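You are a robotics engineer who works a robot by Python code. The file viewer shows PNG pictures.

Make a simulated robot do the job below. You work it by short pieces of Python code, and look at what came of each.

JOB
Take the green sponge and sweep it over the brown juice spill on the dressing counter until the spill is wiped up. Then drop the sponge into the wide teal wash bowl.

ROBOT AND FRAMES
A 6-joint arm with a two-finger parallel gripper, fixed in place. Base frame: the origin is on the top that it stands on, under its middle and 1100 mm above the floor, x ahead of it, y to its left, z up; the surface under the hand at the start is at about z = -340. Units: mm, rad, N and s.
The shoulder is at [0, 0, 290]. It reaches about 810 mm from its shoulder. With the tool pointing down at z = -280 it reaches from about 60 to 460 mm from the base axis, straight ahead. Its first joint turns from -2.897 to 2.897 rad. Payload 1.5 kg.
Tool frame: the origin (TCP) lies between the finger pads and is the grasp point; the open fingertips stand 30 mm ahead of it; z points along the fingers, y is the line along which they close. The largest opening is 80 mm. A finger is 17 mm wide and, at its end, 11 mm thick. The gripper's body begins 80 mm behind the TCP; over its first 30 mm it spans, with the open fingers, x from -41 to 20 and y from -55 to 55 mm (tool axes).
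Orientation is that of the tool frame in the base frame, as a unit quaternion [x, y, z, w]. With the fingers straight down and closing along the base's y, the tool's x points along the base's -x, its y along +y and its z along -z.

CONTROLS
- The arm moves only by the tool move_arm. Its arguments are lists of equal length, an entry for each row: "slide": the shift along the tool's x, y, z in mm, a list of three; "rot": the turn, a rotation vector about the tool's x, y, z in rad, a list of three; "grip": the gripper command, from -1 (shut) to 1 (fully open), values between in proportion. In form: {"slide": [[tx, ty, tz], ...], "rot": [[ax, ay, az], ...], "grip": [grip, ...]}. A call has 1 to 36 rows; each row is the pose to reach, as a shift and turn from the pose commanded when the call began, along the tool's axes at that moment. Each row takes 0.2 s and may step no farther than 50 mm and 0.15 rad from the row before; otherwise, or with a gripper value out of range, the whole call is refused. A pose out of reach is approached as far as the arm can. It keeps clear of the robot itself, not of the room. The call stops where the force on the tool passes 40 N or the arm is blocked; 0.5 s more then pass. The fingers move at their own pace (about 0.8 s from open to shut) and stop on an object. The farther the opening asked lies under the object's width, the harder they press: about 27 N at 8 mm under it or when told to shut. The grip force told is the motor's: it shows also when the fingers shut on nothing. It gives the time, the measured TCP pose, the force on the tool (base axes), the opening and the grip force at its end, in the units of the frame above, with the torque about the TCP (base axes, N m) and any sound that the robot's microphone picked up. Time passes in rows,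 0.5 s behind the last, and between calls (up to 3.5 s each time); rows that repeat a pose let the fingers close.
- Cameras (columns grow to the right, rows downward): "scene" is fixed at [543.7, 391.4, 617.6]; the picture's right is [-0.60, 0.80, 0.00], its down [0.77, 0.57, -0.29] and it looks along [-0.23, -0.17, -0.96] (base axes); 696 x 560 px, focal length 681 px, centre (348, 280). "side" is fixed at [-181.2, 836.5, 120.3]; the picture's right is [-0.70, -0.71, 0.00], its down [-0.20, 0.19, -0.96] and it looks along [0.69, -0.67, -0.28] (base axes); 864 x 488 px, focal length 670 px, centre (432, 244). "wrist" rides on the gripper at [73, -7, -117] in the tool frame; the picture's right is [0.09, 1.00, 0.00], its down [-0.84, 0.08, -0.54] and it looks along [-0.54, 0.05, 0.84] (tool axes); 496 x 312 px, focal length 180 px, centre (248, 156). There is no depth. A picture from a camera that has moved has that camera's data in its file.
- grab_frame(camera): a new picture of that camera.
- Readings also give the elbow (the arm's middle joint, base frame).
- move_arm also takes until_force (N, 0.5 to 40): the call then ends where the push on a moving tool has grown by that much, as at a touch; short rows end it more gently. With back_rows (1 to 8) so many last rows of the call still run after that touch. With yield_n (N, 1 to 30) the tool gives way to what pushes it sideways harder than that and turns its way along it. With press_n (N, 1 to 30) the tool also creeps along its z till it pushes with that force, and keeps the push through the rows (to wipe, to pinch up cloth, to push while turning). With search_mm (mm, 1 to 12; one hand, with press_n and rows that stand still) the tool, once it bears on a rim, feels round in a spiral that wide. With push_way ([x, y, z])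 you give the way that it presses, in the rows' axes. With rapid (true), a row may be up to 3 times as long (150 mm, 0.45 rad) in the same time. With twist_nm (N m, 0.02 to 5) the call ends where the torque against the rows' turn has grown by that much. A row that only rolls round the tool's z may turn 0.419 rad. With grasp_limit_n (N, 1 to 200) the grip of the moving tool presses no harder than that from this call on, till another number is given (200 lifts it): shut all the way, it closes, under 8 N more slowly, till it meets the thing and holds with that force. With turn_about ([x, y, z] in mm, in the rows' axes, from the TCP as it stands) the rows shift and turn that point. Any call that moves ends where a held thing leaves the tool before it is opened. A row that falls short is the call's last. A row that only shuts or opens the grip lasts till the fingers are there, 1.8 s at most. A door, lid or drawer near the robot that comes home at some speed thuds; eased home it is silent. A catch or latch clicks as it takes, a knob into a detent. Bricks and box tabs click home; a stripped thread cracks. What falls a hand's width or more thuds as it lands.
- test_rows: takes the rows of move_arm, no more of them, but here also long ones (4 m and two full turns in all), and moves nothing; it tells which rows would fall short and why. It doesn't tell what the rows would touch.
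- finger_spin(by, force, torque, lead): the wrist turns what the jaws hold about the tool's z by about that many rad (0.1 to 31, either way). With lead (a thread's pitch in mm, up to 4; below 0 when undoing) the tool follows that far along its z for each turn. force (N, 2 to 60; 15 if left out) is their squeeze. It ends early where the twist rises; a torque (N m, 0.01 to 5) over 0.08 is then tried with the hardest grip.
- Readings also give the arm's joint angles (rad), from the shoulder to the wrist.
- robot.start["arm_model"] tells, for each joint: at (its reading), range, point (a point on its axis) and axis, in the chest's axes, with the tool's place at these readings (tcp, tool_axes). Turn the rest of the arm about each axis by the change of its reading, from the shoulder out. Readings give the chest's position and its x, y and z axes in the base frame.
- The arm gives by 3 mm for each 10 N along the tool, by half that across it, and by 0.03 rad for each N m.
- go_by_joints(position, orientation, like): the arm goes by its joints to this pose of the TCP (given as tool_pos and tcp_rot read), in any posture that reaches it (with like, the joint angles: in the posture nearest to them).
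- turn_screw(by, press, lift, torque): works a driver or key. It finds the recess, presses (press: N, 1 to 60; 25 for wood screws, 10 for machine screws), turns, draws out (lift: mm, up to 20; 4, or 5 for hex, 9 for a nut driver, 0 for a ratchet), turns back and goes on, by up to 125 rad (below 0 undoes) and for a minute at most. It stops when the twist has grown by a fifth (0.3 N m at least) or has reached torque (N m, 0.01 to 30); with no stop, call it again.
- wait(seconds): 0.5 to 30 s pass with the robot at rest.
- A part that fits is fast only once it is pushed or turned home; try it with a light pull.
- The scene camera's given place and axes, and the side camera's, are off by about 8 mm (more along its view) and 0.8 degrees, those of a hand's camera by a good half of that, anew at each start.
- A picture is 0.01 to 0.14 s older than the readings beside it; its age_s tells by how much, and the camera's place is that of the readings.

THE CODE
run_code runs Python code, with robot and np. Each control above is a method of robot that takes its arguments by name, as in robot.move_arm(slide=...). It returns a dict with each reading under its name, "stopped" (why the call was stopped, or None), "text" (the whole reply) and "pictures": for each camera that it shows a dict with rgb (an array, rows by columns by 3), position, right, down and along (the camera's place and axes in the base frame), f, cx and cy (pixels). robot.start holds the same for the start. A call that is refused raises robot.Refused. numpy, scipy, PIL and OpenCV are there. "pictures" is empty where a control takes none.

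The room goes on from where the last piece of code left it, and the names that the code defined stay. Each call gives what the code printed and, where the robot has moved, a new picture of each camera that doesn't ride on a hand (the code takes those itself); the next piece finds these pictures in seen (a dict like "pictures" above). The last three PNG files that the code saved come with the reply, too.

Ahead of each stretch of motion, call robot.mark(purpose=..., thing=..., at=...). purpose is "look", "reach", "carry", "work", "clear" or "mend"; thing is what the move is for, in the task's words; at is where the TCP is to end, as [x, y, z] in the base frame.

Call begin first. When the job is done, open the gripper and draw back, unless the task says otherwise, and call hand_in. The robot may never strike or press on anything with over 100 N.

Request:
begin()

```text
The code runs in /workdir/runs/start0.
time_s: 0.0
tool_pos: [339.2, 74.8, 120.1]
tcp_rot: [0.0, 1.0, 0.0, 0.0]
contact_force: [1.2, -0.4, 1.0]
torque: [0.0, -0.02, -0.01]
width: 79.9
grasp_force: 0.1
joint angles: [-0.216, 0.435, 0.0, 2.056, -0.197, 0.757, 0.021]
elbow: [149.4, 34.2, 548.4]
chest position: [-0.0, 0.1, 290.1]
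chest axes: [[1.0, 0.0, 0.0], [0.0, 1.0, 0.0], [0.0, 0.0, 1.0]]
at 0 s; pictures: scene, side
```

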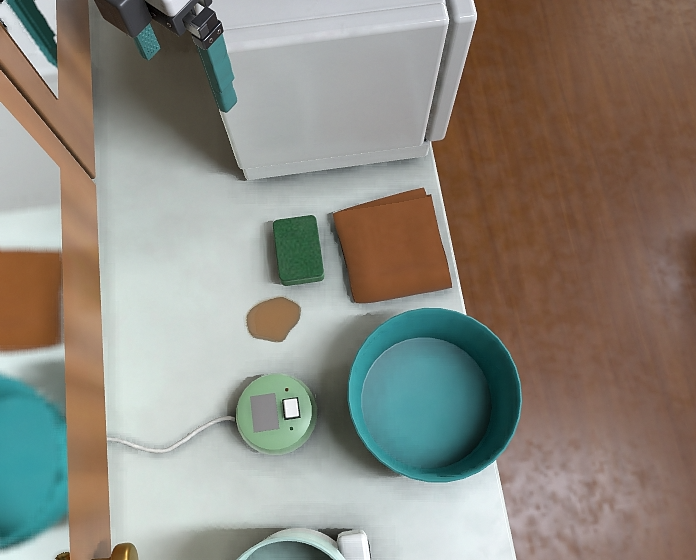

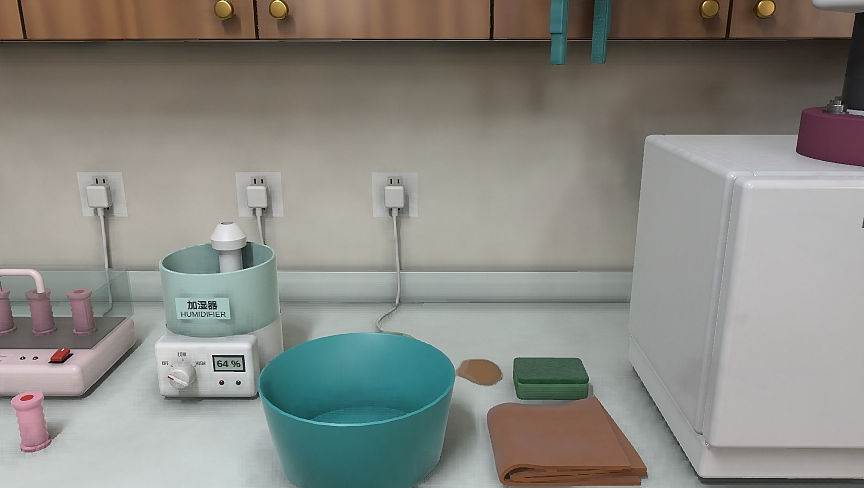

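```python
from PIL import Image
print(robot.start.keys())
print(robot.start['text'])
print(robot.start['arm_model'])
P=robot.start['pictures']
for k,v in P.items():
    print(k,{a:b for a,b in v.items() if a!='rgb'})
w=robot.grab_frame(camera='wrist')
print(w['text'])
W=w['pictures']['wrist']
print({a:b for a,b in W.items() if a!='rgb'})
Image.fromarray(W['rgb']).resize((1488,936),Image.LANCZOS).save('w.png')
Image.fromarray(P['scene']['rgb']).crop((200,150,540,500)).resize((1360,1400),Image.LANCZOS).save('sc.png')
Image.fromarray(P['side']['rgb']).crop((240,300,680,488)).resize((1760,752),Image.LANCZOS).save('si.png')
```

```text
dict_keys(['stopped', 'text', 'time_s', 'tool_pos', 'tcp_rot', 'contact_force', 'torque', 'width', 'grasp_force', 'joint angles', 'elbow', 'chest position', 'chest axes', 'pictures', 'arm_model'])
time_s: 0.0
tool_pos: [339.2, 74.8, 120.1]
tcp_rot: [0.0, 1.0, 0.0, 0.0]
contact_force: [1.2, -0.4, 1.0]
torque: [0.0, -0.02, -0.01]
width: 79.9
grasp_force: 0.1
joint angles: [-0.216, 0.435, 0.0, 2.056, -0.197, 0.757, 0.021]
elbow: [149.4, 34.2, 548.4]
chest position: [-0.0, 0.1, 290.1]
chest axes: [[1.0, 0.0, 0.0], [0.0, 1.0, 0.0], [0.0, 0.0, 1.0]]
{'at': [-0.21712, 0.43389, 0.0, 2.05635, -0.19705, 0.75695, 0.02164], 'range': [[-2.86234, 2.86234], [-1.46608, 2.05949], [0.0, 0.0], [0.03491, 2.56563], [-2.86234, 2.86234], [-2.86234, 2.86234], [-3.00197, 3.00197]], 'point': [[0.0, 0.0, -100.0], [0.0, 0.0, 0.0], [36.9, 8.2, 81.7], [149.7, 33.0, 259.6], [226.1, 49.9, 206.6], [338.8, 74.7, 55.1], [338.8, 74.7, -14.9]], 'axis': [[0.0, 0.0, -1.0], [-0.2154, 0.9765, 0.0], [0.0, 0.0, 0.0], [-0.2154, 0.9765, 0.0], [0.592, 0.1306, -0.7953], [-0.0185, 0.8655, -0.5005], [0.0001, -0.0004, -1.0]], 'slides': [False, False, False, False, False, False, False], 'tcp':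 [338.8, 74.6, -169.9], 'tool_axes': [[-1.0, 0.0001, -0.0001], [0.0001, 1.0, -0.0004], [0.0001, -0.0004, -1.0]]}
scene {'position': array([543.7, 391.4, 617.6]), 'right': array([-0.596,  0.803,  0.   ]), 'down': array([ 0.7684,  0.5703, -0.2903]), 'along': array([-0.2331, -0.173 , -0.9569]), 'f': 681.2, 'cx': 348.0, 'cy': 280.0, 'age_s': 0.03}
wrist {'position': array([267.7,  69.4, 237.4]), 'right': array([-9.130e-02,  9.959e-01, -9.000e-04]), 'down': array([0.8367, 0.0773, 0.5422]), 'along': array([ 0.54  ,  0.0488, -0.8402]), 'f': 180.3, 'cx': 248.0, 'cy': 156.0, 'age_s': 0.029}
side {'position': array([-181.2,  836.5,  120.3]), 'right': array([-0.7001, -0.714 ,  0.    ]), 'down': array([-0.1965,  0.1926, -0.9614]), 'along': array([ 0.6865, -0.6731, -0.2752]), 'f': 670.4, 'cx': 432.0, 'cy': 244.0, 'age_s': 0.026}
taken
{'position': array([267.7,  69.4, 237.4]), 'right': array([-9.130e-02,  9.959e-01, -9.000e-04]), 'down': array([0.8367, 0.0773, 0.5422]), 'along': array([ 0.54  ,  0.0488, -0.8402]), 'f': 180.3, 'cx': 248.0, 'cy': 156.0, 'age_s': 0.029}
at 0 s; pictures: w.png, sc.png, si.png
```

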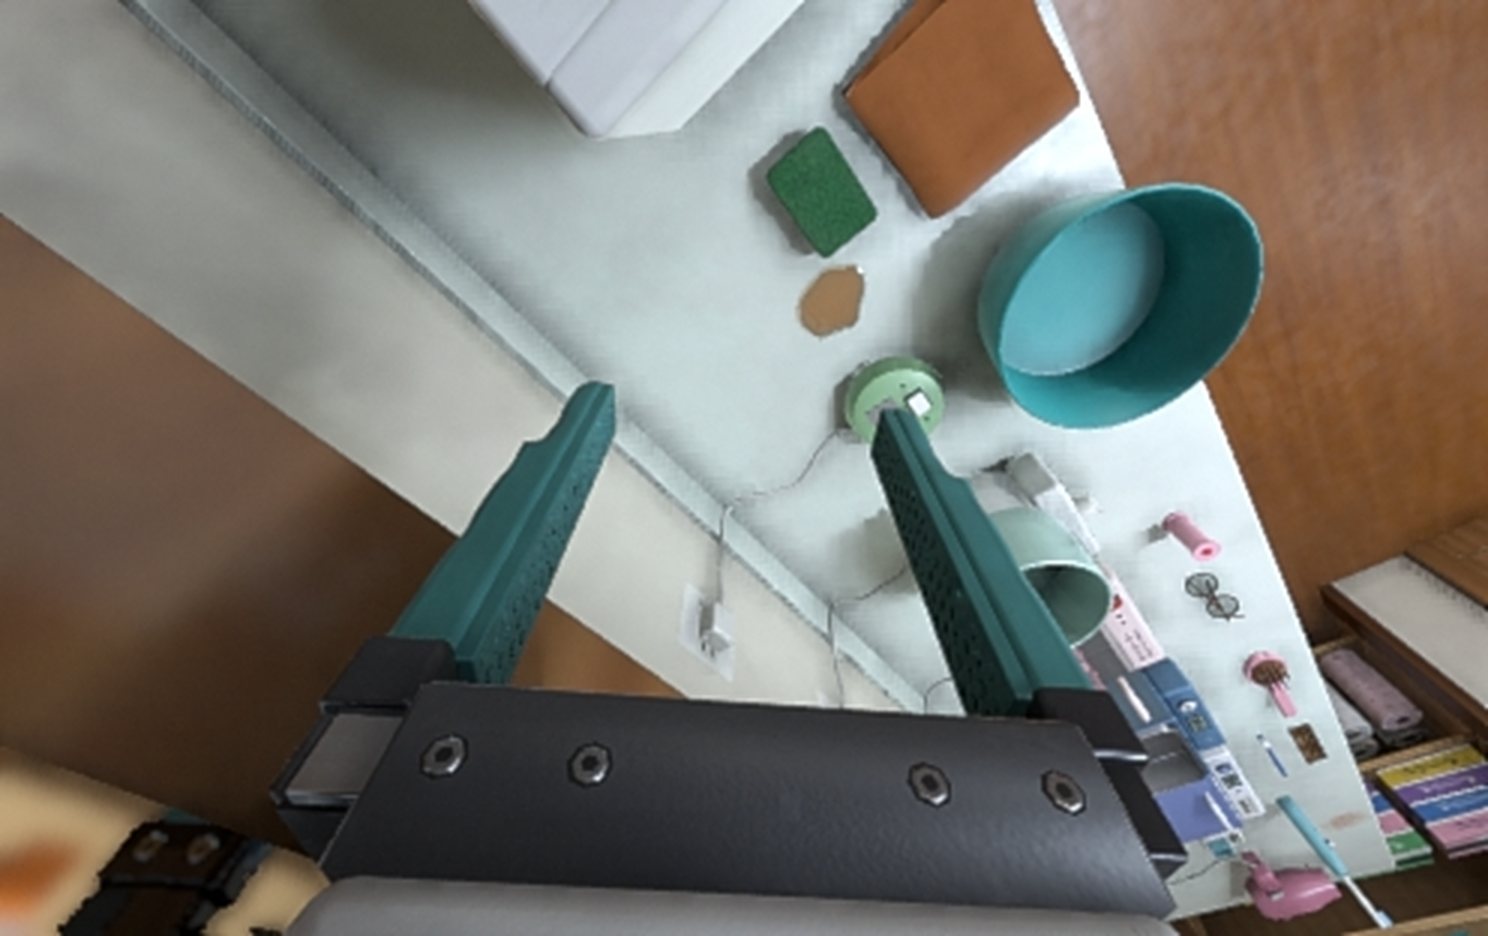

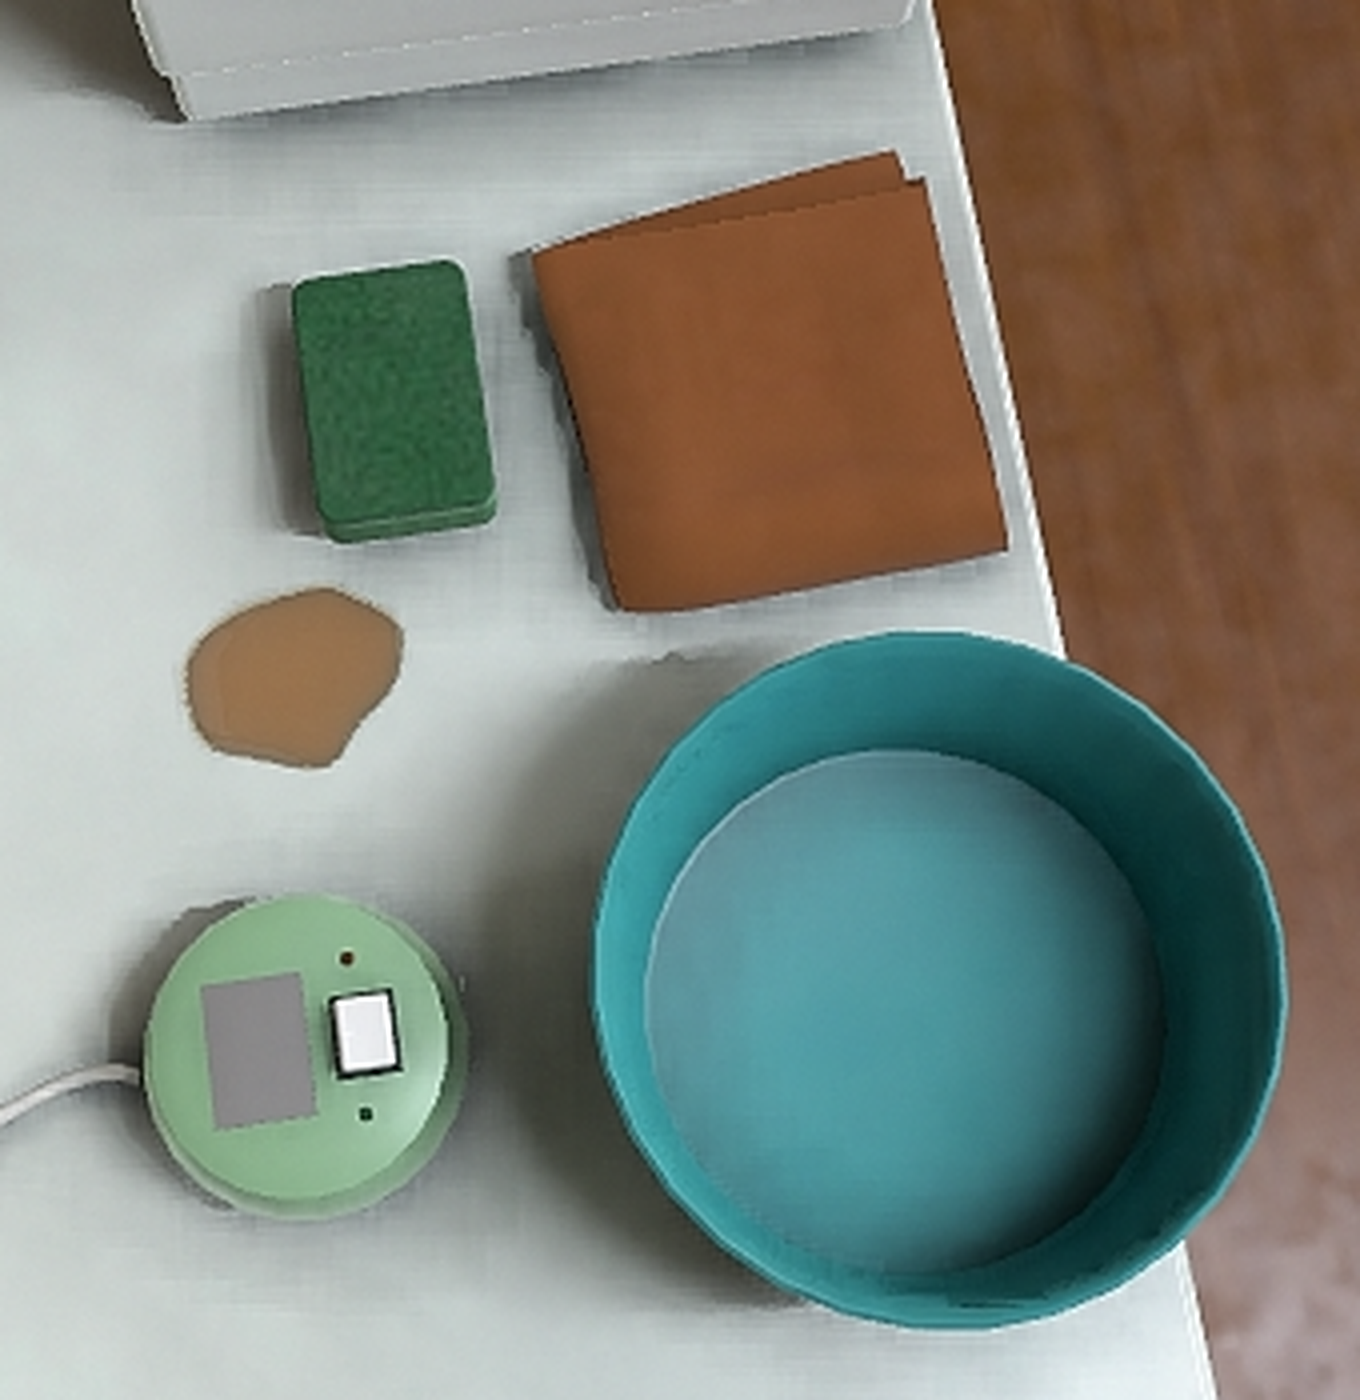

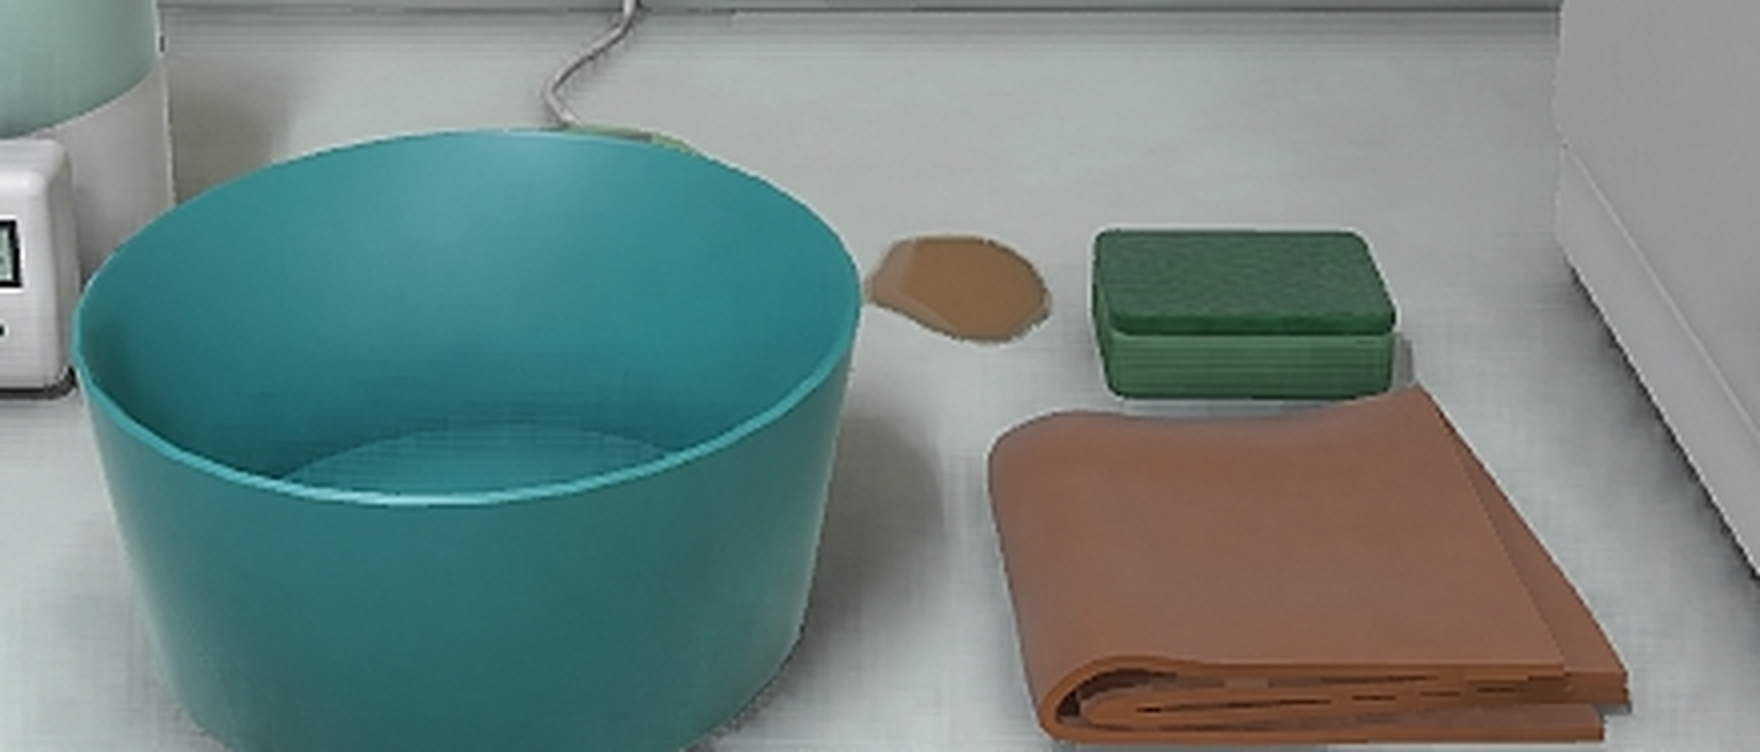

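```python
def ray(c,u,v):
    d=c['along']+c['right']*(u-c['cx'])/c['f']+c['down']*(v-c['cy'])/c['f']
    return np.array(c['position'],float),d/np.linalg.norm(d)
def onz(c,u,v,z):
    p,d=ray(c,u,v); return p+d*(z-p[2])/d[2]
def tri(obs):
    A=np.zeros((3,3));b=np.zeros(3);R=[]
    for c,u,v in obs:
        p,d=ray(c,u,v);M=np.eye(3)-np.outer(d,d);A+=M;b+=M@p;R.append((p,M))
    x=np.linalg.solve(A,b)
    return x,[round(float(np.linalg.norm(M@(x-p))),1) for p,M in R]
def proj(c,x):
    d=np.array(x,float)-c['position'];z=d@c['along']
    return np.array([c['cx']+c['f']*(d@c['right'])/z,c['cy']+c['f']*(d@c['down'])/z])
np.set_printoptions(precision=1,suppress=True)
S=P['scene'];D=P['side']
sc=lambda u,v:(S,200+u/4,150+v/4)
si=lambda u,v:(D,240+u/4,300+v/4)
wr=lambda u,v:(W,u/3,v/3)
cs={'TL':[sc(288,277),si(1359,231),wr(763,178)],'TR':[sc(463,256),si(1402,320),wr(820,122)],'BR':[sc(499,503),si(1110,318),wr(880,213)],'BL':[sc(322,526),si(1092,229),wr(825,260)]}
for k,o in cs.items():
    print(k,tri(o),tri(o[:2]),tri(o[1:]))
print('spill',tri([sc(295,680),si(960,288),wr(832,301)]))
for o in [sc(295,680),si(960,288),wr(832,301)]: print(onz(*o,-340))
for p in [(325,588),(400,630),(400,670),(330,768),(215,752),(187,690),(200,635),(260,603)]:
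    print(p,onz(*sc(*p),-340))
print('button',tri([sc(365,1032),wr(918,404)]))
print('fridge', onz(S,246,180,-340),onz(S,428,156,-340),tri([(S,246,180),(D,629,360)]))
print('fridge top', onz(D,647,136,0),onz(D,733,175,0),onz(W,595/3,135/3,0))
print('towel',[onz(*sc(*p),-320) for p in [(533,255),(925,180),(1007,548),(620,608)]])
for z in (-260,-240,-230,-220,-200):
    a=np.array([onz(*sc(*p),z) for p in [(590,980),(940,630),(1288,980),(950,1330)]])
    b=np.array([onz(*si(*p),z) for p in [(75,335),(500,130),(860,295),(430,503)]])
    print(z,a.mean(0),np.linalg.norm(a[0]-a[2]),np.linalg.norm(a[1]-a[3]),(b[1]+b[3])/2,np.linalg.norm(b[0]-b[2]),np.linalg.norm(b[1]-b[3]))
print('tips',[ (proj(S,[339.2,74.8+s*45,90]),proj(D,[339.2,74.8+s*45,90]),proj(W,[339.2,74.8+s*45,90])*3) for s in (1,-1)])
```

```text
TL (array([ 305.4,   82.3, -299. ]), [6.6, 12.7, 8.3]) (array([ 304.3,   74.5, -304.5]), [8.4, 8.4]) (array([ 300.6,   84.4, -294.7]), [9.8, 9.8])
TR (array([ 259.8,  126.1, -301.7]), [7.1, 13.3, 7.7]) (array([ 258.3,  119.5, -306.7]), [9.3, 9.3]) (array([ 255.4,  127.2, -297.5]), [9.9, 9.9])
BR (array([ 326.8,  193.1, -301.2]), [7.6, 10.6, 5.4]) (array([ 327.3,  187.9, -305.9]), [8.3, 8.3]) (array([ 321.5,  193.6, -296.7]), [6.9, 6.9])
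BL (array([ 370.9,  149.3, -298.3]), [7.9, 11.3, 6.1]) (array([ 371.8,  143. , -303.4]), [8.6, 8.6]) (array([ 364.7,  150.5, -293.2]), [7.4, 7.4])
spill (array([ 416.3,  168.5, -330.5]), [7.8, 11.7, 6.3])
[ 422.7  168.2 -340. ]
[ 419.7  146.7 -340. ]
[ 420.6  176.5 -340. ]
(325, 588) [ 389.2  155.6 -340. ]
(400, 630) [ 385.4  187.2 -340. ]
(400, 670) [ 397.2  196.3 -340. ]
(330, 768) [ 440.6  198.3 -340. ]
(215, 752) [ 460.6  161.6 -340. ]
(187, 690) [ 448.9  139.2 -340. ]
(200, 635) [ 430.1  130.1 -340. ]
(260, 603) [ 407.8  140.1 -340. ]
button (array([ 506.9,  275. , -283.7]), [2.7, 2.7])
fridge [ 274.9   -3.4 -340. ] [  74.5  198.1 -340. ] (array([ 271.2,   -4.7, -324.3]), [10.1, 10.1])
fridge top [312.3 -96.5   0. ] [ 86.6 144.7   0. ] [277.8  14.2   0. ]
towel [array([ 245.9,  143.2, -320. ]), array([ 134.5,  242.7, -320. ]), array([ 235.1,  347.6, -320. ]), array([ 335.7,  249.4, -320. ])]
-260 [ 385.   413.3 -260. ] 223.49325173709565 223.16757755917942 [ 420.3  375.6 -260. ] 236.33549359337061 245.56330783491074
-240 [ 388.6  412.8 -240. ] 218.39996888073523 218.0817166303011 [ 388.6  399.8 -240. ] 223.90659569206267 232.64911862455506
-230 [ 390.5  412.5 -230. ] 215.85332745255505 215.53878616586198 [ 372.8  411.9 -230. ] 217.69214674140872 226.19202401937724
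-220 [ 392.3  412.3 -220. ] 213.3066860243748 212.99585570142278 [ 357.   424.1 -220. ] 211.47769779075477 219.73492941419957
-200 [ 395.9  411.8 -200. ] 208.21340316801437 207.9099947725445 [ 325.4  448.3 -200. ] 199.04879988944677 206.820740203844
tips [(array([238.7,  99.5]), array([548.5,  77.1]), array([887.7, 414.9])), (array([161.4,  47.2]), array([588.2,  75.4]), array([589.6, 390. ]))]
at 0 s; pictures: none, as the robot has not moved
```

```python
Image.fromarray(S['rgb']).crop((90,0,290,200)).resize((1200,1200),Image.LANCZOS).save('a.png')
Image.fromarray(D['rgb']).crop((520,0,780,200)).resize((1560,1200),Image.LANCZOS).save('b.png')
Image.fromarray(W['rgb']).crop((170,0,430,170)).resize((1560,1020),Image.LANCZOS).save('c.png')
```

```text
at 0 s; pictures: a.png, b.png, c.png
```

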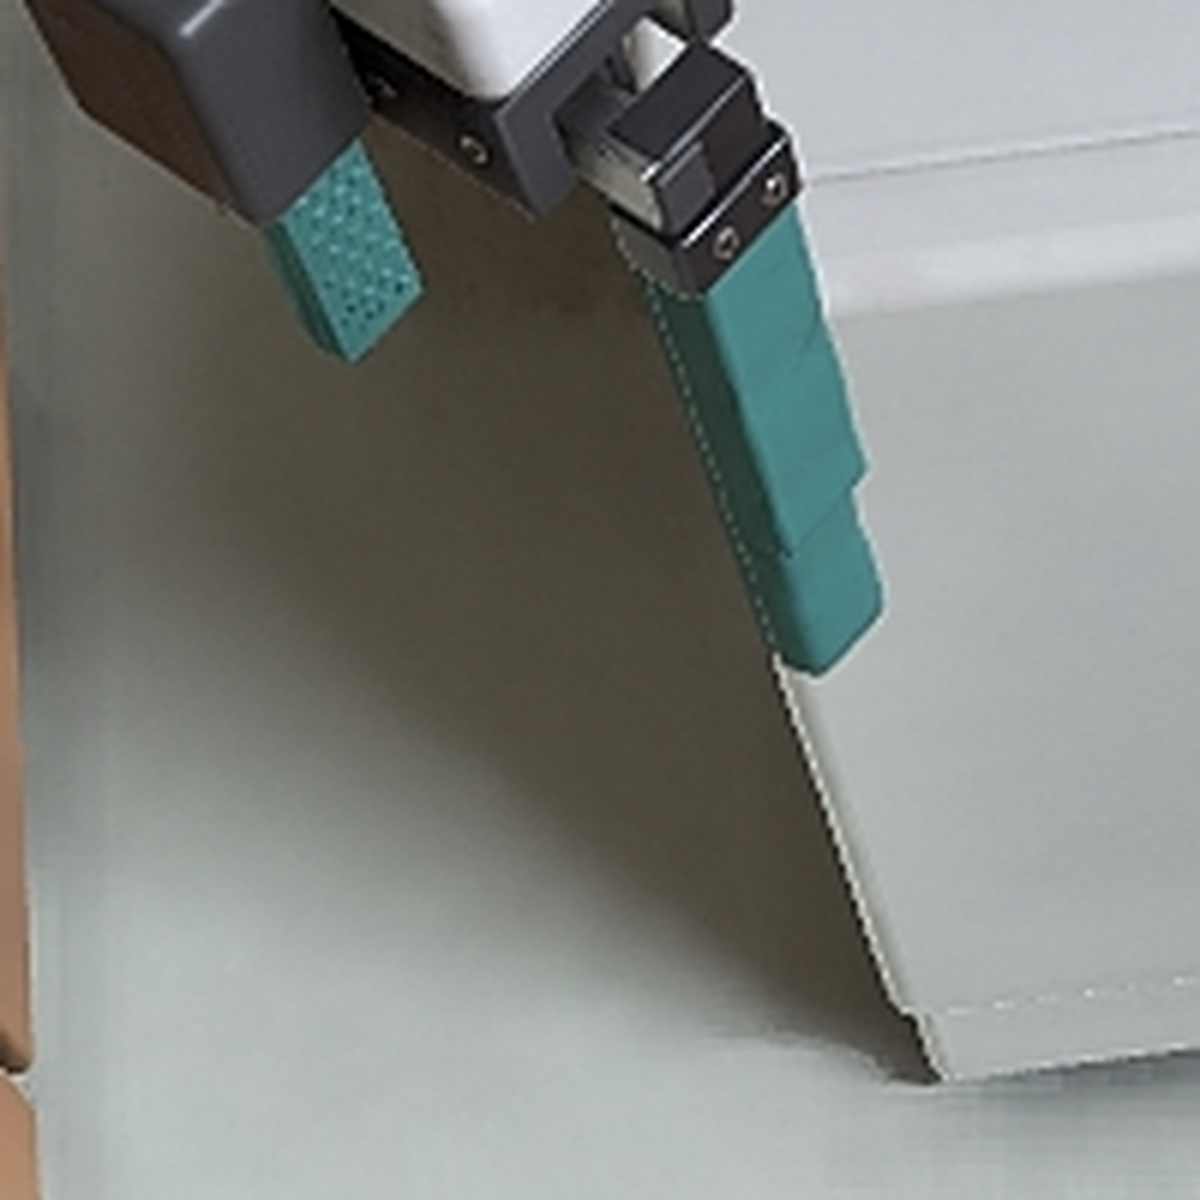

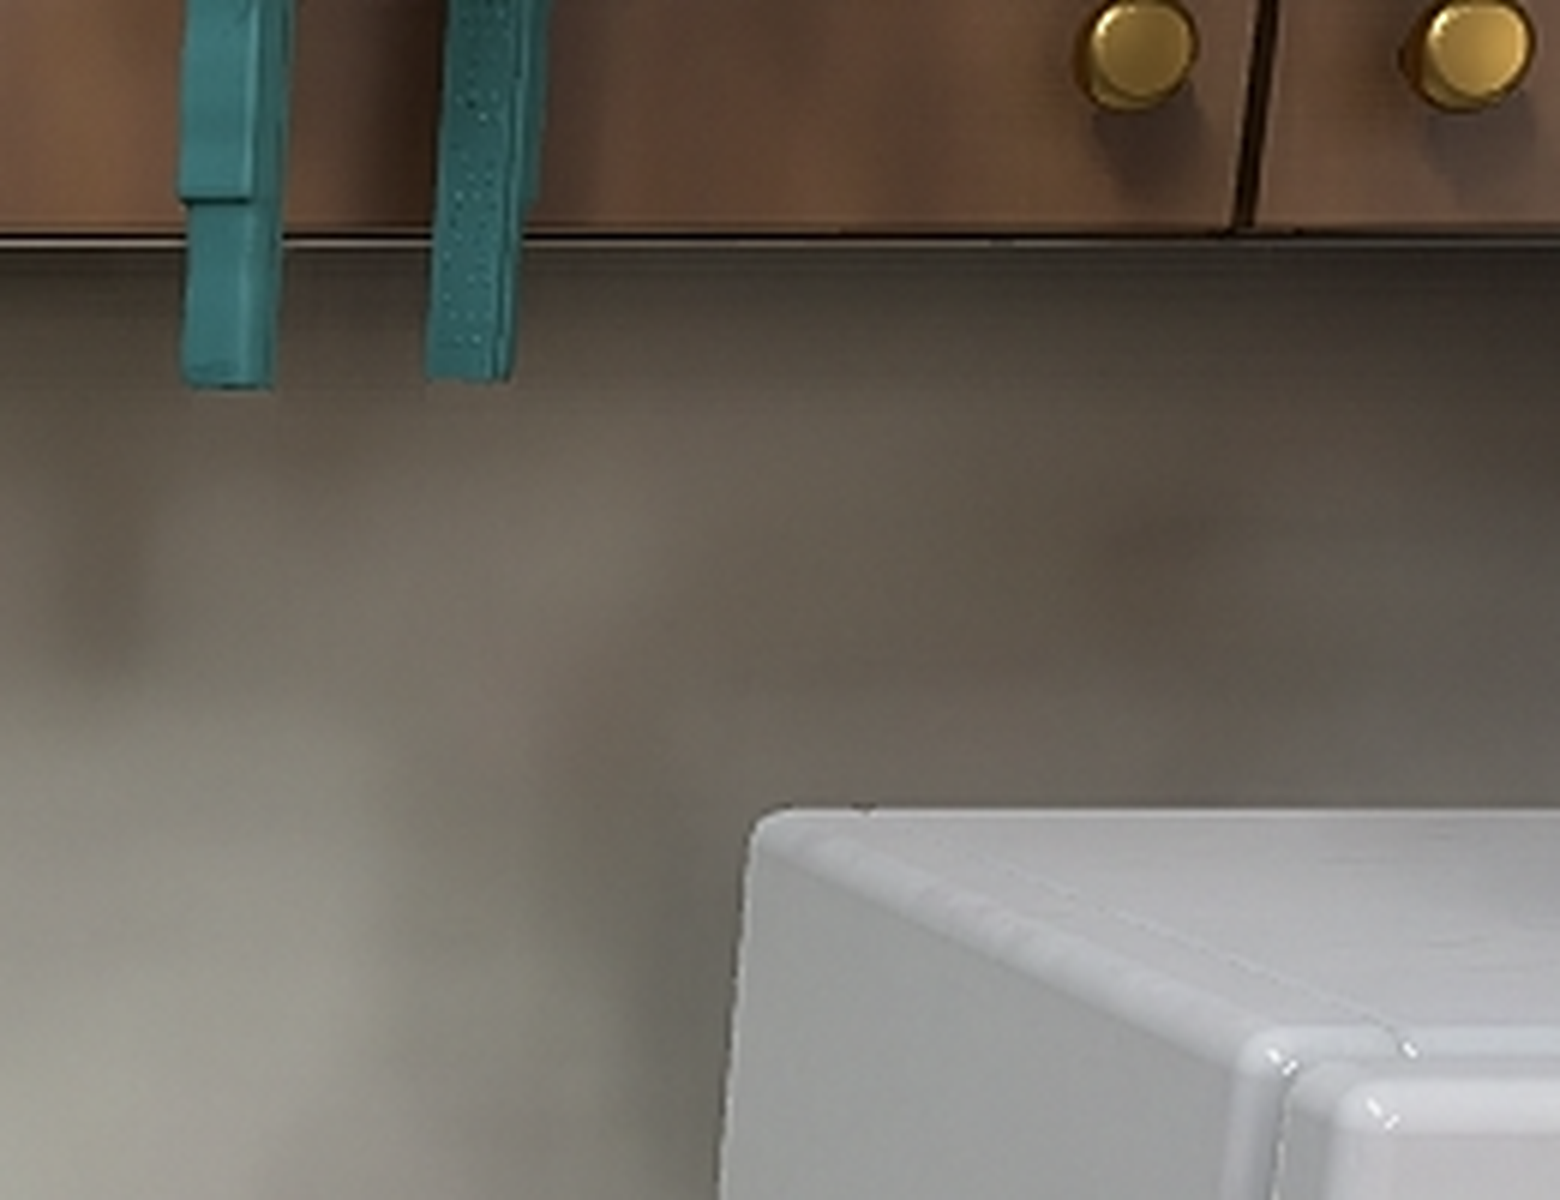

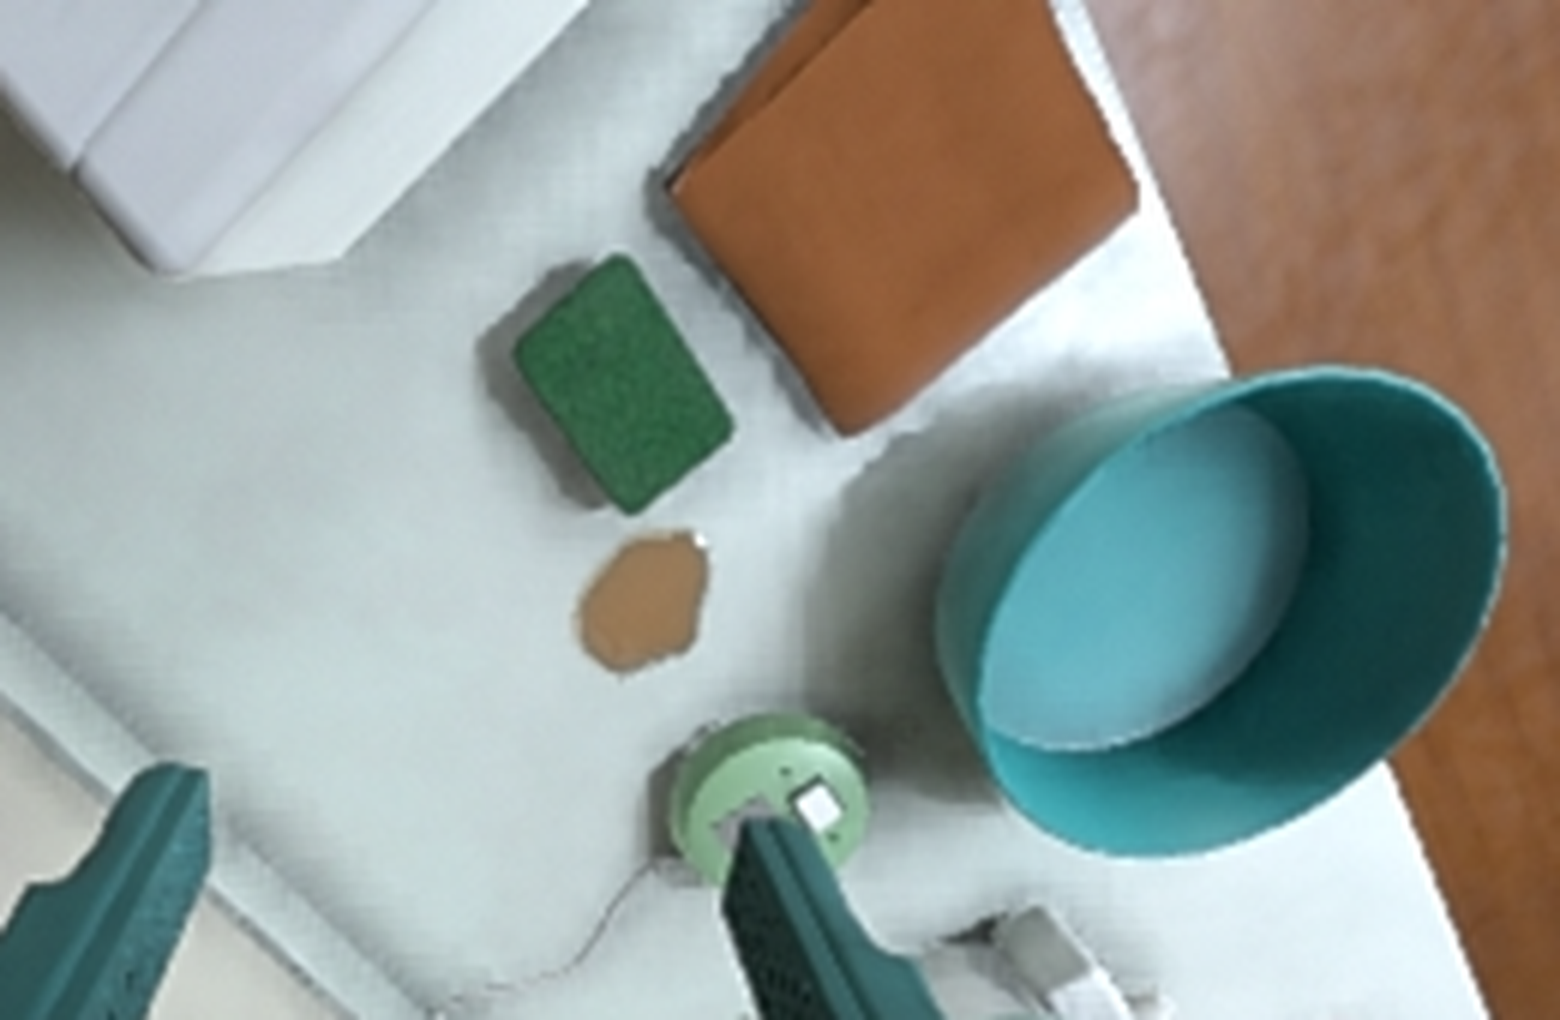

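```python
from scipy.spatial.transform import Rotation as Rot
from scipy.optimize import least_squares
def adj(c,p):
    B=np.array([c['right'],c['down'],c['along']]).T
    B2=B@Rot.from_rotvec(p[3:6]).as_matrix()
    o=dict(c);o['position']=np.array(c['position'])+B@p[:3];o['right'],o['down'],o['along']=B2.T
    return o
A_=lambda u,v:('S',S,90+u/6,v/6)
B_=lambda u,v:('D',D,520+u/6,v/6)
C_=lambda u,v:('W',W,170+u/6,v/6)
s_=lambda u,v:('S',)+sc(u,v)
d_=lambda u,v:('D',)+si(u,v)
x0,y0,z0=339.2,74.8,90.1
known=[([x0+8.5,y0-40,z0],[A_(350,365),B_(427,380),C_(210,868)]),([x0-8.5,y0-40,z0],[A_(425,290),B_(490,381),C_(208,768)]),
([x0+8.5,y0+40,z0],[A_(783,665),C_(722,905)]),([x0-8.5,y0+40,z0],[B_(273,388),C_(743,817)])]
free={'TL':[s_(288,277),d_(1359,231),C_(508,353)],'TR':[s_(463,256),d_(1402,320),C_(621,245)],'BR':[s_(499,503),d_(1110,318),C_(741,430)],'BL':[s_(322,526),d_(1092,229),C_(630,523)],
'spill':[s_(295,680),d_(962,286),C_(645,601)],'btn':[s_(365,1032),C_(817,807)],'tw1':[s_(533,255),d_(1420,388),C_(670,188)],'fr':[('S',S,246.5,180),('D',D,629,360),C_(340,260)]}
def BA(known,free,verbose=True):
    names=list(free)
    X0=np.concatenate([np.zeros(18)]+[tri([o[1:] for o in free[n]])[0] for n in names])
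    idx={'S':0,'D':6,'W':12}
    def res(X):
        r=[]
        for k,i in idx.items():
            s=0.55 if k=='W' else 1
            r+=list(X[i:i+3]/(np.array([6,6,10])*s))+list(X[i+3:i+6]/(0.011*s))
        pts={n:X[18+3*j:21+3*j] for j,n in enumerate(names)}
        for x,obs in list(known)+[(pts[n],free[n]) for n in names]:
            for k,c,u,v in obs:
                r+=list((proj(adj(c,X[idx[k]:idx[k]+6]),x)-[u,v])/0.7)
        zs=np.array([pts[n][2] for n in ('TL','TR','BR','BL')]);r+=list((zs-zs.mean())/0.5)
        r.append((pts['spill'][2]+340)/6); r.append((pts['spill'][2]-pts['fr'][2])/3)
        return np.array(r)
    o=least_squares(res,X0,x_scale='jac');X=o.x
    pts={n:X[18+3*j:21+3*j] for j,n in enumerate(names)}
    if verbose:
        print('cost',o.cost,len(o.fun));print(np.round(o.fun,1))
        for k,i in idx.items(): print(k,X[i:i+3],np.degrees(X[i+3:i+6]))
        for n in names: print(n,pts[n])
    return {k:X[i:i+6] for k,i in idx.items()},pts
cal,pts=BA(known,free)
S2,D2,W2=adj(S,cal['S']),adj(D,cal['D']),adj(W,cal['W'])
c=np.mean([pts[n] for n in ('TL','TR','BR','BL')],0);L=(pts['BR']+pts['BL']-pts['TL']-pts['TR'])/2;Wd=(pts['TR']+pts['BR']-pts['TL']-pts['BL'])/2
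print(c,np.linalg.norm(L),np.linalg.norm(Wd),np.degrees(np.arctan2(L[1],L[0])),np.degrees(np.arctan2(Wd[1],Wd[0])))
```

```text
cost 26.333472694944692 90
[-0.1 -2.4  1.  -0.9  0.9 -0.  -0.1  0.3  1.4 -0.9 -0.9  0.2 -0.4 -1.2
 -0.5  1.  -0.4  0.3  0.7  0.9 -0.9 -0.2  0.5  0.2  1.  -0.3 -0.  -0.1
 -0.1 -0.  -1.6 -1.2 -0.6  0.9  0.5  0.3  0.1 -1.2  0.2  1.1  1.   0.
 -0.4  0.2 -0.  -0.3 -0.3 -0.5  0.3 -0.3  0.1  0.1  0.4 -0.3  0.4  0.4
 -0.2  0.5  0.5  0.5  0.   0.   0.3 -0.7 -0.5 -0.8  0.2  0.3 -0.2  0.
  0.3 -0.2  0.6 -0.7  0.   0.2 -0.4  1.3 -0.9  0.6 -0.7  1.  -0.4 -2.
  0.2 -0.3 -0.2  0.3  0.6 -3.1]
S [ -0.5 -14.6  10.2] [-0.5  0.6 -0. ]
D [-0.3  1.5 13.9] [-0.6 -0.6  0.2]
W [-1.5 -4.1 -2.6] [ 0.4 -0.1  0.1]
TL [ 301.3   86.9 -306.5]
TR [ 256.   131.4 -306.8]
BR [ 323.   198.3 -306.7]
BL [ 367.3  153.6 -306.5]
spill [ 411.5  173.4 -336.1]
btn [ 497.2  275.  -287.7]
tw1 [ 236.5  149.  -317.6]
fr [ 269.8    9.6 -326.8]
[ 311.9  142.6 -306.6] 94.29294040742543 63.21667886584323 45.116928133674136 135.13100112653396
at 0 s; pictures: none, as the robot has not moved
```

```python
free['fr']=free['fr'][:2]
cal,pts=BA(known,free)
S2,D2,W2=adj(S,cal['S']),adj(D,cal['D']),adj(W,cal['W'])
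c=np.mean([pts[n] for n in ('TL','TR','BR','BL')],0);print('sponge',c)
U=np.array([1,1,0])/2**.5;V=np.array([-1,1,0])/2**.5
uv=lambda p:np.array([p@U,p@V,p[2]])
zc=pts['spill'][2]
print('sponge uv',uv(c))
spill=np.array([onz(S2,200+p[0]/4,150+p[1]/4,zc) for p in [(325,588),(400,630),(400,670),(330,768),(215,752),(187,690),(200,635),(260,603)]])
for p in spill: print(p,uv(p),np.hypot(*p[:2]).round(1),np.degrees(np.arctan2(p[1],p[0])).round(1))
print('fridge',uv(onz(S2,246,180,zc)),uv(onz(S2,428,156,zc)),uv(onz(S2,90+830/6,310/6,-8)),uv(onz(S2,290,275/6,-8)),uv(onz(W2,170+175/6,275/6,-5)))
print('towel',[uv(onz(S2,200+p[0]/4,150+p[1]/4,-320)) for p in [(533,255),(925,180),(1007,548),(620,608)]])
print('green',[uv(onz(S2,200+p[0]/4,150+p[1]/4,-310)) for p in [(300,893),(145,1050),(468,1050),(310,1220)]])
print('bowl',[uv(onz(S2,200+p[0]/4,150+p[1]/4,-235)) for p in [(590,980),(940,630),(1288,980),(950,1330)]])
for z in (200,215,230): print('box',onz(S2,133,37.5,z)-[339.2,74.8,120],onz(S2,90+80/6,105/6,z)-[339.2,74.8,120])
last=robot.start
def Rof(yaw,tilt=0):
    # yaw: 0 = start orientation; tilt>0: fingers lean toward tool -x
    return Rot.from_euler('z',yaw,degrees=True)*Rot.from_quat([0,1,0,0])*Rot.from_euler('y',-tilt,degrees=True)
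cp=np.array(last['tool_pos']);cR=Rot.from_quat(last['tcp_rot'])
def rel(p,R): return list(map(float,cR.inv().apply(np.array(p)-cp))),list(map(float,(cR.inv()*R).as_rotvec()))
for r in (425,435,440,445,450):
    p=[r*np.cos(.4),r*np.sin(.4),-300]
    a,b=rel([312,143,-300],Rof(45));s,t=rel(p,Rof(23))
    print(r,robot.test_rows(slide=[a,s],rot=[b,t],grip=[1,1])['text'])
```

```text
cost 22.921842524502654 88
[-0.2 -2.3  1.  -0.8  1.   0.1 -0.4  0.1  1.4 -1.  -0.8  0.2 -0.5 -1.3
 -0.4  0.8 -0.1 -0.1  0.7  1.  -1.  -0.2  0.4  0.1  1.  -0.2 -0.1 -0.1
 -0.1 -0.2 -1.6 -1.4 -0.6  1.   0.6  0.4  0.2 -1.   0.1  1.2  0.8 -0.1
 -0.4 -0.3 -0.1 -0.2 -0.5 -0.6  0.4 -0.8  0.1  0.2  0.3 -0.4  0.3  0.1
 -0.2  0.6  0.4  0.5 -0.1 -0.3  0.3 -0.7 -0.6 -0.9  0.1  0.  -0.1  0.
  0.1 -0.1  0.4 -0.6 -0.1  0.2 -0.3  0.9 -0.6  0.  -0.   1.2  0.2 -0.3
 -0.2  0.3  0.6 -3.1]
S [ -1.  -13.8   9.9] [-0.5  0.6  0.1]
D [-2.2  0.8 13.7] [-0.7 -0.5  0.1]
W [-1.7 -4.4 -2.4] [ 0.3 -0.  -0. ]
TL [ 301.1   86.8 -306.7]
TR [ 255.9  131.3 -307. ]
BR [ 323.   198.3 -306.9]
BL [ 367.2  153.5 -306.7]
spill [ 411.4  173.2 -336.4]
btn [ 497.3  275.  -286.7]
tw1 [ 236.4  148.9 -317.8]
fr [ 268.6    9.3 -327.1]
sponge [ 311.8  142.5 -306.8]
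sponge uv [ 321.2 -119.7 -306.8]
[ 379.   161.1 -336.4] [ 381.9 -154.1 -336.4] 411.8 23.0
[ 375.3  192.2 -336.4] [ 401.3 -129.4 -336.4] 421.7 27.1
[ 387.   201.2 -336.4] [ 415.9 -131.4 -336.4] 436.1 27.5
[ 429.8  202.9 -336.4] [ 447.4 -160.4 -336.4] 475.3 25.3
[ 449.4  166.7 -336.4] [ 435.7 -199.9 -336.4] 479.4 20.4
[ 437.8  144.7 -336.4] [ 411.9 -207.2 -336.4] 461.1 18.3
[ 419.3  135.9 -336.4] [ 392.6 -200.4 -336.4] 440.8 18.0
[ 397.3  145.8 -336.4] [ 384.  -177.8 -336.4] 423.2 20.1
fridge [ 192.  -184.3 -336.4] [ 192.8   96.1 -336.4] [ 200.1 -159.6   -8. ] [202.3 -94.7  -8. ] [ 201.1 -184.8   -5. ]
towel [array([ 272.2,  -62.3, -320. ]), array([ 263.9,   85.7, -320. ]), array([ 407.7,   88.5, -320. ]), array([ 409.1,  -51.2, -320. ])]
green [array([ 494.1, -174.3, -310. ]), array([ 538.5, -231.6, -310. ]), array([ 554.5, -125.2, -310. ]), array([ 601.2, -184. , -310. ])]
bowl [array([ 546.4,  -83.5, -235. ]), array([ 453. ,   44.2, -235. ]), array([ 578.7,  130.1, -235. ]), array([ 665. ,    7.1, -235. ])]
box [39.1 11.2 80. ] [ 39.2 -16.5  80. ]
box [44.7 22.  95. ] [44.8 -4.7 95. ]
box [ 50.2  32.7 110. ] [ 50.4   7.  110. ]
425 every row is in reach
435 every row is in reach
440 every row is in reach
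445 every row is in reach
450 every row is in reach
at 0 s; pictures: scene, side
```

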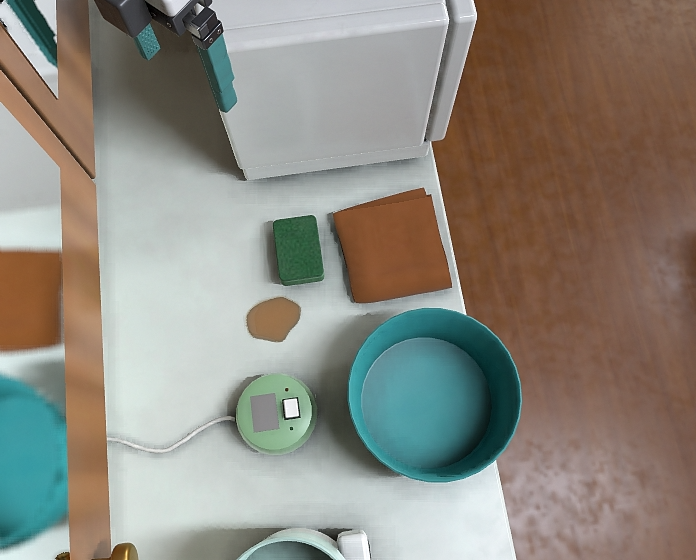

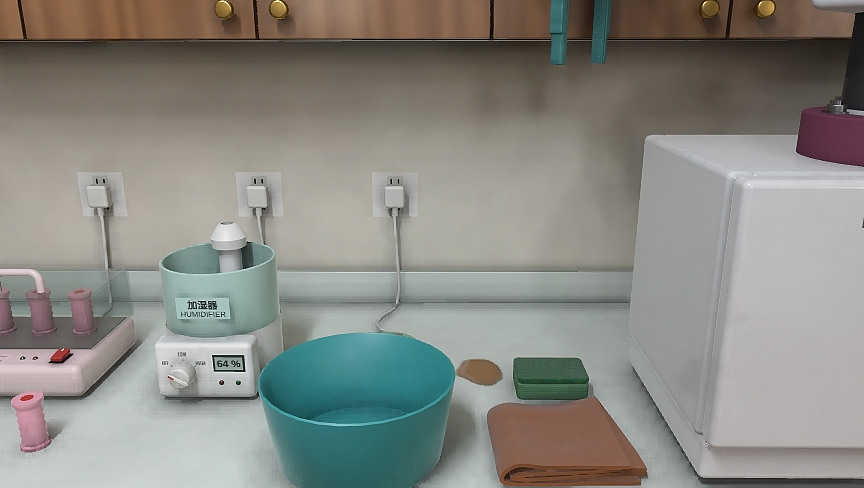

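```python
M=robot.start['arm_model']
q0=np.array(M['at']);PT=np.array(M['point']);AX=np.array(M['axis']);RG=np.array(M['range'])
def fk(q):
    R=np.eye(3);t=np.zeros(3);js=[]
    for i in range(7):
        js.append(R@PT[i]+t+[0,0,290])
        if i==2: continue
        Ri=Rot.from_rotvec(AX[i]/np.linalg.norm(AX[i])*(q[i]-q0[i])).as_matrix()
        t=R@(PT[i]-Ri@PT[i])+t;R=R@Ri
    return R@M['tcp']+t+[0,0,290],Rot.from_matrix(R@np.array(M['tool_axes']).T),np.array(js)
def ik(p,R,qi):
    ii=[0,1,3,4,5,6]
    def f(x):
        q=np.zeros(7);q[ii]=x;a,b,_=fk(q);return np.r_[a-p,300*(b*R.inv()).as_rotvec()]
    o=least_squares(f,np.clip(np.array(qi)[ii],RG[ii,0]+1e-3,RG[ii,1]-1e-3),bounds=(RG[ii,0],RG[ii,1]));q=np.zeros(7);q[ii]=o.x
    return q,np.linalg.norm(o.fun)
np.set_printoptions(precision=2,suppress=True)
for z in (-297,-303,-308):
  for r in (430,440,445,450,455,460):
    p=np.array([r*np.cos(.4),r*np.sin(.4),z])
    a,b=rel([312,143,-300],Rof(45));s,t=rel(p,Rof(23))
    q,e=ik(p,Rof(23),q0)
    print(z,r,q,round(e,1),robot.test_rows(slide=[a,s],rot=[b,t],grip=[1,1])['text'][:150])
xy=lambda u,v,z:U*u+V*v+[0,0,z]
for u,z,tl in [(520,-170,0),(550,-170,12),(545,-240,20),(550,-260,25),(550,-270,28)]:
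    q,e=ik(xy(u,22,z),Rof(45,tl),q0);print(u,z,tl,q,round(e,1))
for tl in (0,5,10):
    q,e=ik(xy(321,-120,-300),Rof(45,tl),q0);print(tl,q,e,[uv(j) for j in fk(q)[2][3:]])
    q,e=ik(xy(321,-120,-300),Rof(-135,-tl),q0+[0,0,0,0,0,0,2.5]);print(tl,q,e)
    q,e=ik(np.array([411,173,-300]),Rof(-135,-tl),q);print(tl,q,e)
```

```text
-297 430 [-0.4   1.91  0.    0.75 -0.14  0.56 -0.14] 0.0 every row is in reach
-297 440 [-0.4   1.95  0.    0.63 -0.16  0.64 -0.17] 0.0 every row is in reach
-297 445 [-0.4   1.98  0.    0.57 -0.18  0.69 -0.18] 0.0 every row is in reach
-297 450 [-0.4   2.02  0.    0.48 -0.19  0.75 -0.19] 0.0 every row is in reach
-297 455 [-0.4   2.06  0.    0.38 -0.21  0.82 -0.21] 0.5 every row is in reach
-297 460 [-0.4   2.06  0.    0.37 -0.21  0.82 -0.22] 3.7 would fall short: row 2 (row 2: joint 2 at its end (1 is at the shoulder); short by 4.0 mm and 0.017 rad; no clear posture reaches the last pose from 
-303 430 [-0.4   1.94  0.    0.69 -0.15  0.58 -0.15] 0.0 every row is in reach
-303 440 [-0.4   1.99  0.    0.57 -0.17  0.67 -0.17] 0.0 every row is in reach
-303 445 [-0.4   2.03  0.    0.49 -0.19  0.73 -0.19] 0.0 every row is in reach
-303 450 [-0.4   2.06  0.    0.41 -0.2   0.78 -0.2 ] 1.0 every row is in reach
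-303 455 [-0.4   2.06  0.    0.4  -0.2   0.79 -0.21] 4.1 would fall short: row 2 (row 2: joint 2 at its end (1 is at the shoulder); short by 5.0 mm and 0.017 rad; no clear posture reaches the last pose from 
-303 460 [-0.4   2.06  0.    0.39 -0.21  0.79 -0.21] 7.3 would fall short: row 2 (row 2: joint 2 at its end (1 is at the shoulder); short by 10.0 mm and 0.035 rad; no clear posture reaches the last pose from
-308 430 [-0.4   1.97  0.    0.64 -0.16  0.61 -0.16] 0.0 every row is in reach
-308 440 [-0.4   2.03  0.    0.5  -0.18  0.71 -0.18] 0.0 every row is in reach
-308 445 [-0.4   2.06  0.    0.43 -0.19  0.75 -0.2 ] 1.1 every row is in reach
-308 450 [-0.4   2.06  0.    0.42 -0.2   0.76 -0.2 ] 4.2 would fall short: row 2 (row 2: joint 2 at its end (1 is at the shoulder); short by 5.0 mm and 0.017 rad; no clear posture reaches the last pose from 
-308 455 [-0.4   2.06  0.    0.41 -0.2   0.76 -0.2 ] 7.3 would fall short: row 2 (row 2: joint 2 at its end (1 is at the shoulder); short by 9.0 mm and 0.035 rad; no clear posture reaches the last pose from 
-308 460 [-0.4   2.06  0.    0.4  -0.2   0.77 -0.2 ] 10.4 would fall short: row 2 (row 2: joint 2 at its end (1 is at the shoulder); short by 14.0 mm and 0.052 rad; no clear posture reaches the last pose from
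520 -170 0 [-0.83  1.7   0.    0.61 -0.26  0.97 -0.21] 0.0
550 -170 12 [-0.83  1.63  0.    0.8  -0.17  0.59 -0.09] 0.0
545 -240 20 [-0.83  1.84  0.    0.68 -0.14  0.31  0.02] 0.0
550 -260 25 [-0.83  1.93  0.    0.6  -0.17  0.2   0.11] 0.0
550 -270 28 [-0.83  1.97  0.    0.58 -0.25  0.12  0.24] 0.0
0 [-0.43  1.77  0.    1.28 -0.03  0.1  -0.38] 2.9943551583368333e-12 [array([ 269.9 , -100.89,  201.3 ]), array([ 305.39, -114.1 ,  114.71]), array([ 321.01, -119.99,  -75.  ]), array([ 321.02, -119.96, -145.  ])]
0 [-0.43  1.77  0.    1.28 -0.03  0.1   2.76] 1.4996586151930978e-13
0 [-0.4   2.01  0.    0.51 -0.19  0.72  2.57] 3.614623148440277e-13
5 [-0.41  1.76  0.    1.36 -0.46 -0.08  0.13] 3.9143948623014665e-13 [array([ 268.34, -106.8 ,  203.52]), array([ 297.97, -118.54,  114.55]), array([ 301.42, -119.99,  -75.85]), array([ 307.51, -119.96, -145.59])]
5 [-0.42  1.76  0.    1.37 -0.18 -0.09  3.  ] 5.050522860580244
5 [-0.38  1.92  0.    0.73 -0.03  0.47  2.54] 3.0672940920025523e-13
10 [-0.38  1.77  0.    1.42 -0.26 -0.25 -0.02] 1.8351332761648195e-13 [array([ 265.51, -112.98,  202.65]), array([ 289.63, -123.19,  111.85]), array([ 281.95, -119.99,  -78.41]), array([ 294.1 , -119.96, -147.35])]
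10 [-0.4   1.76  0.    1.43 -0.12 -0.26  3.  ] 7.777074262751935
10 [-0.36  1.88  0.    0.87  0.24  0.28  2.36] 4.0108753545270815e-13
at 0 s; pictures: scene, side
```

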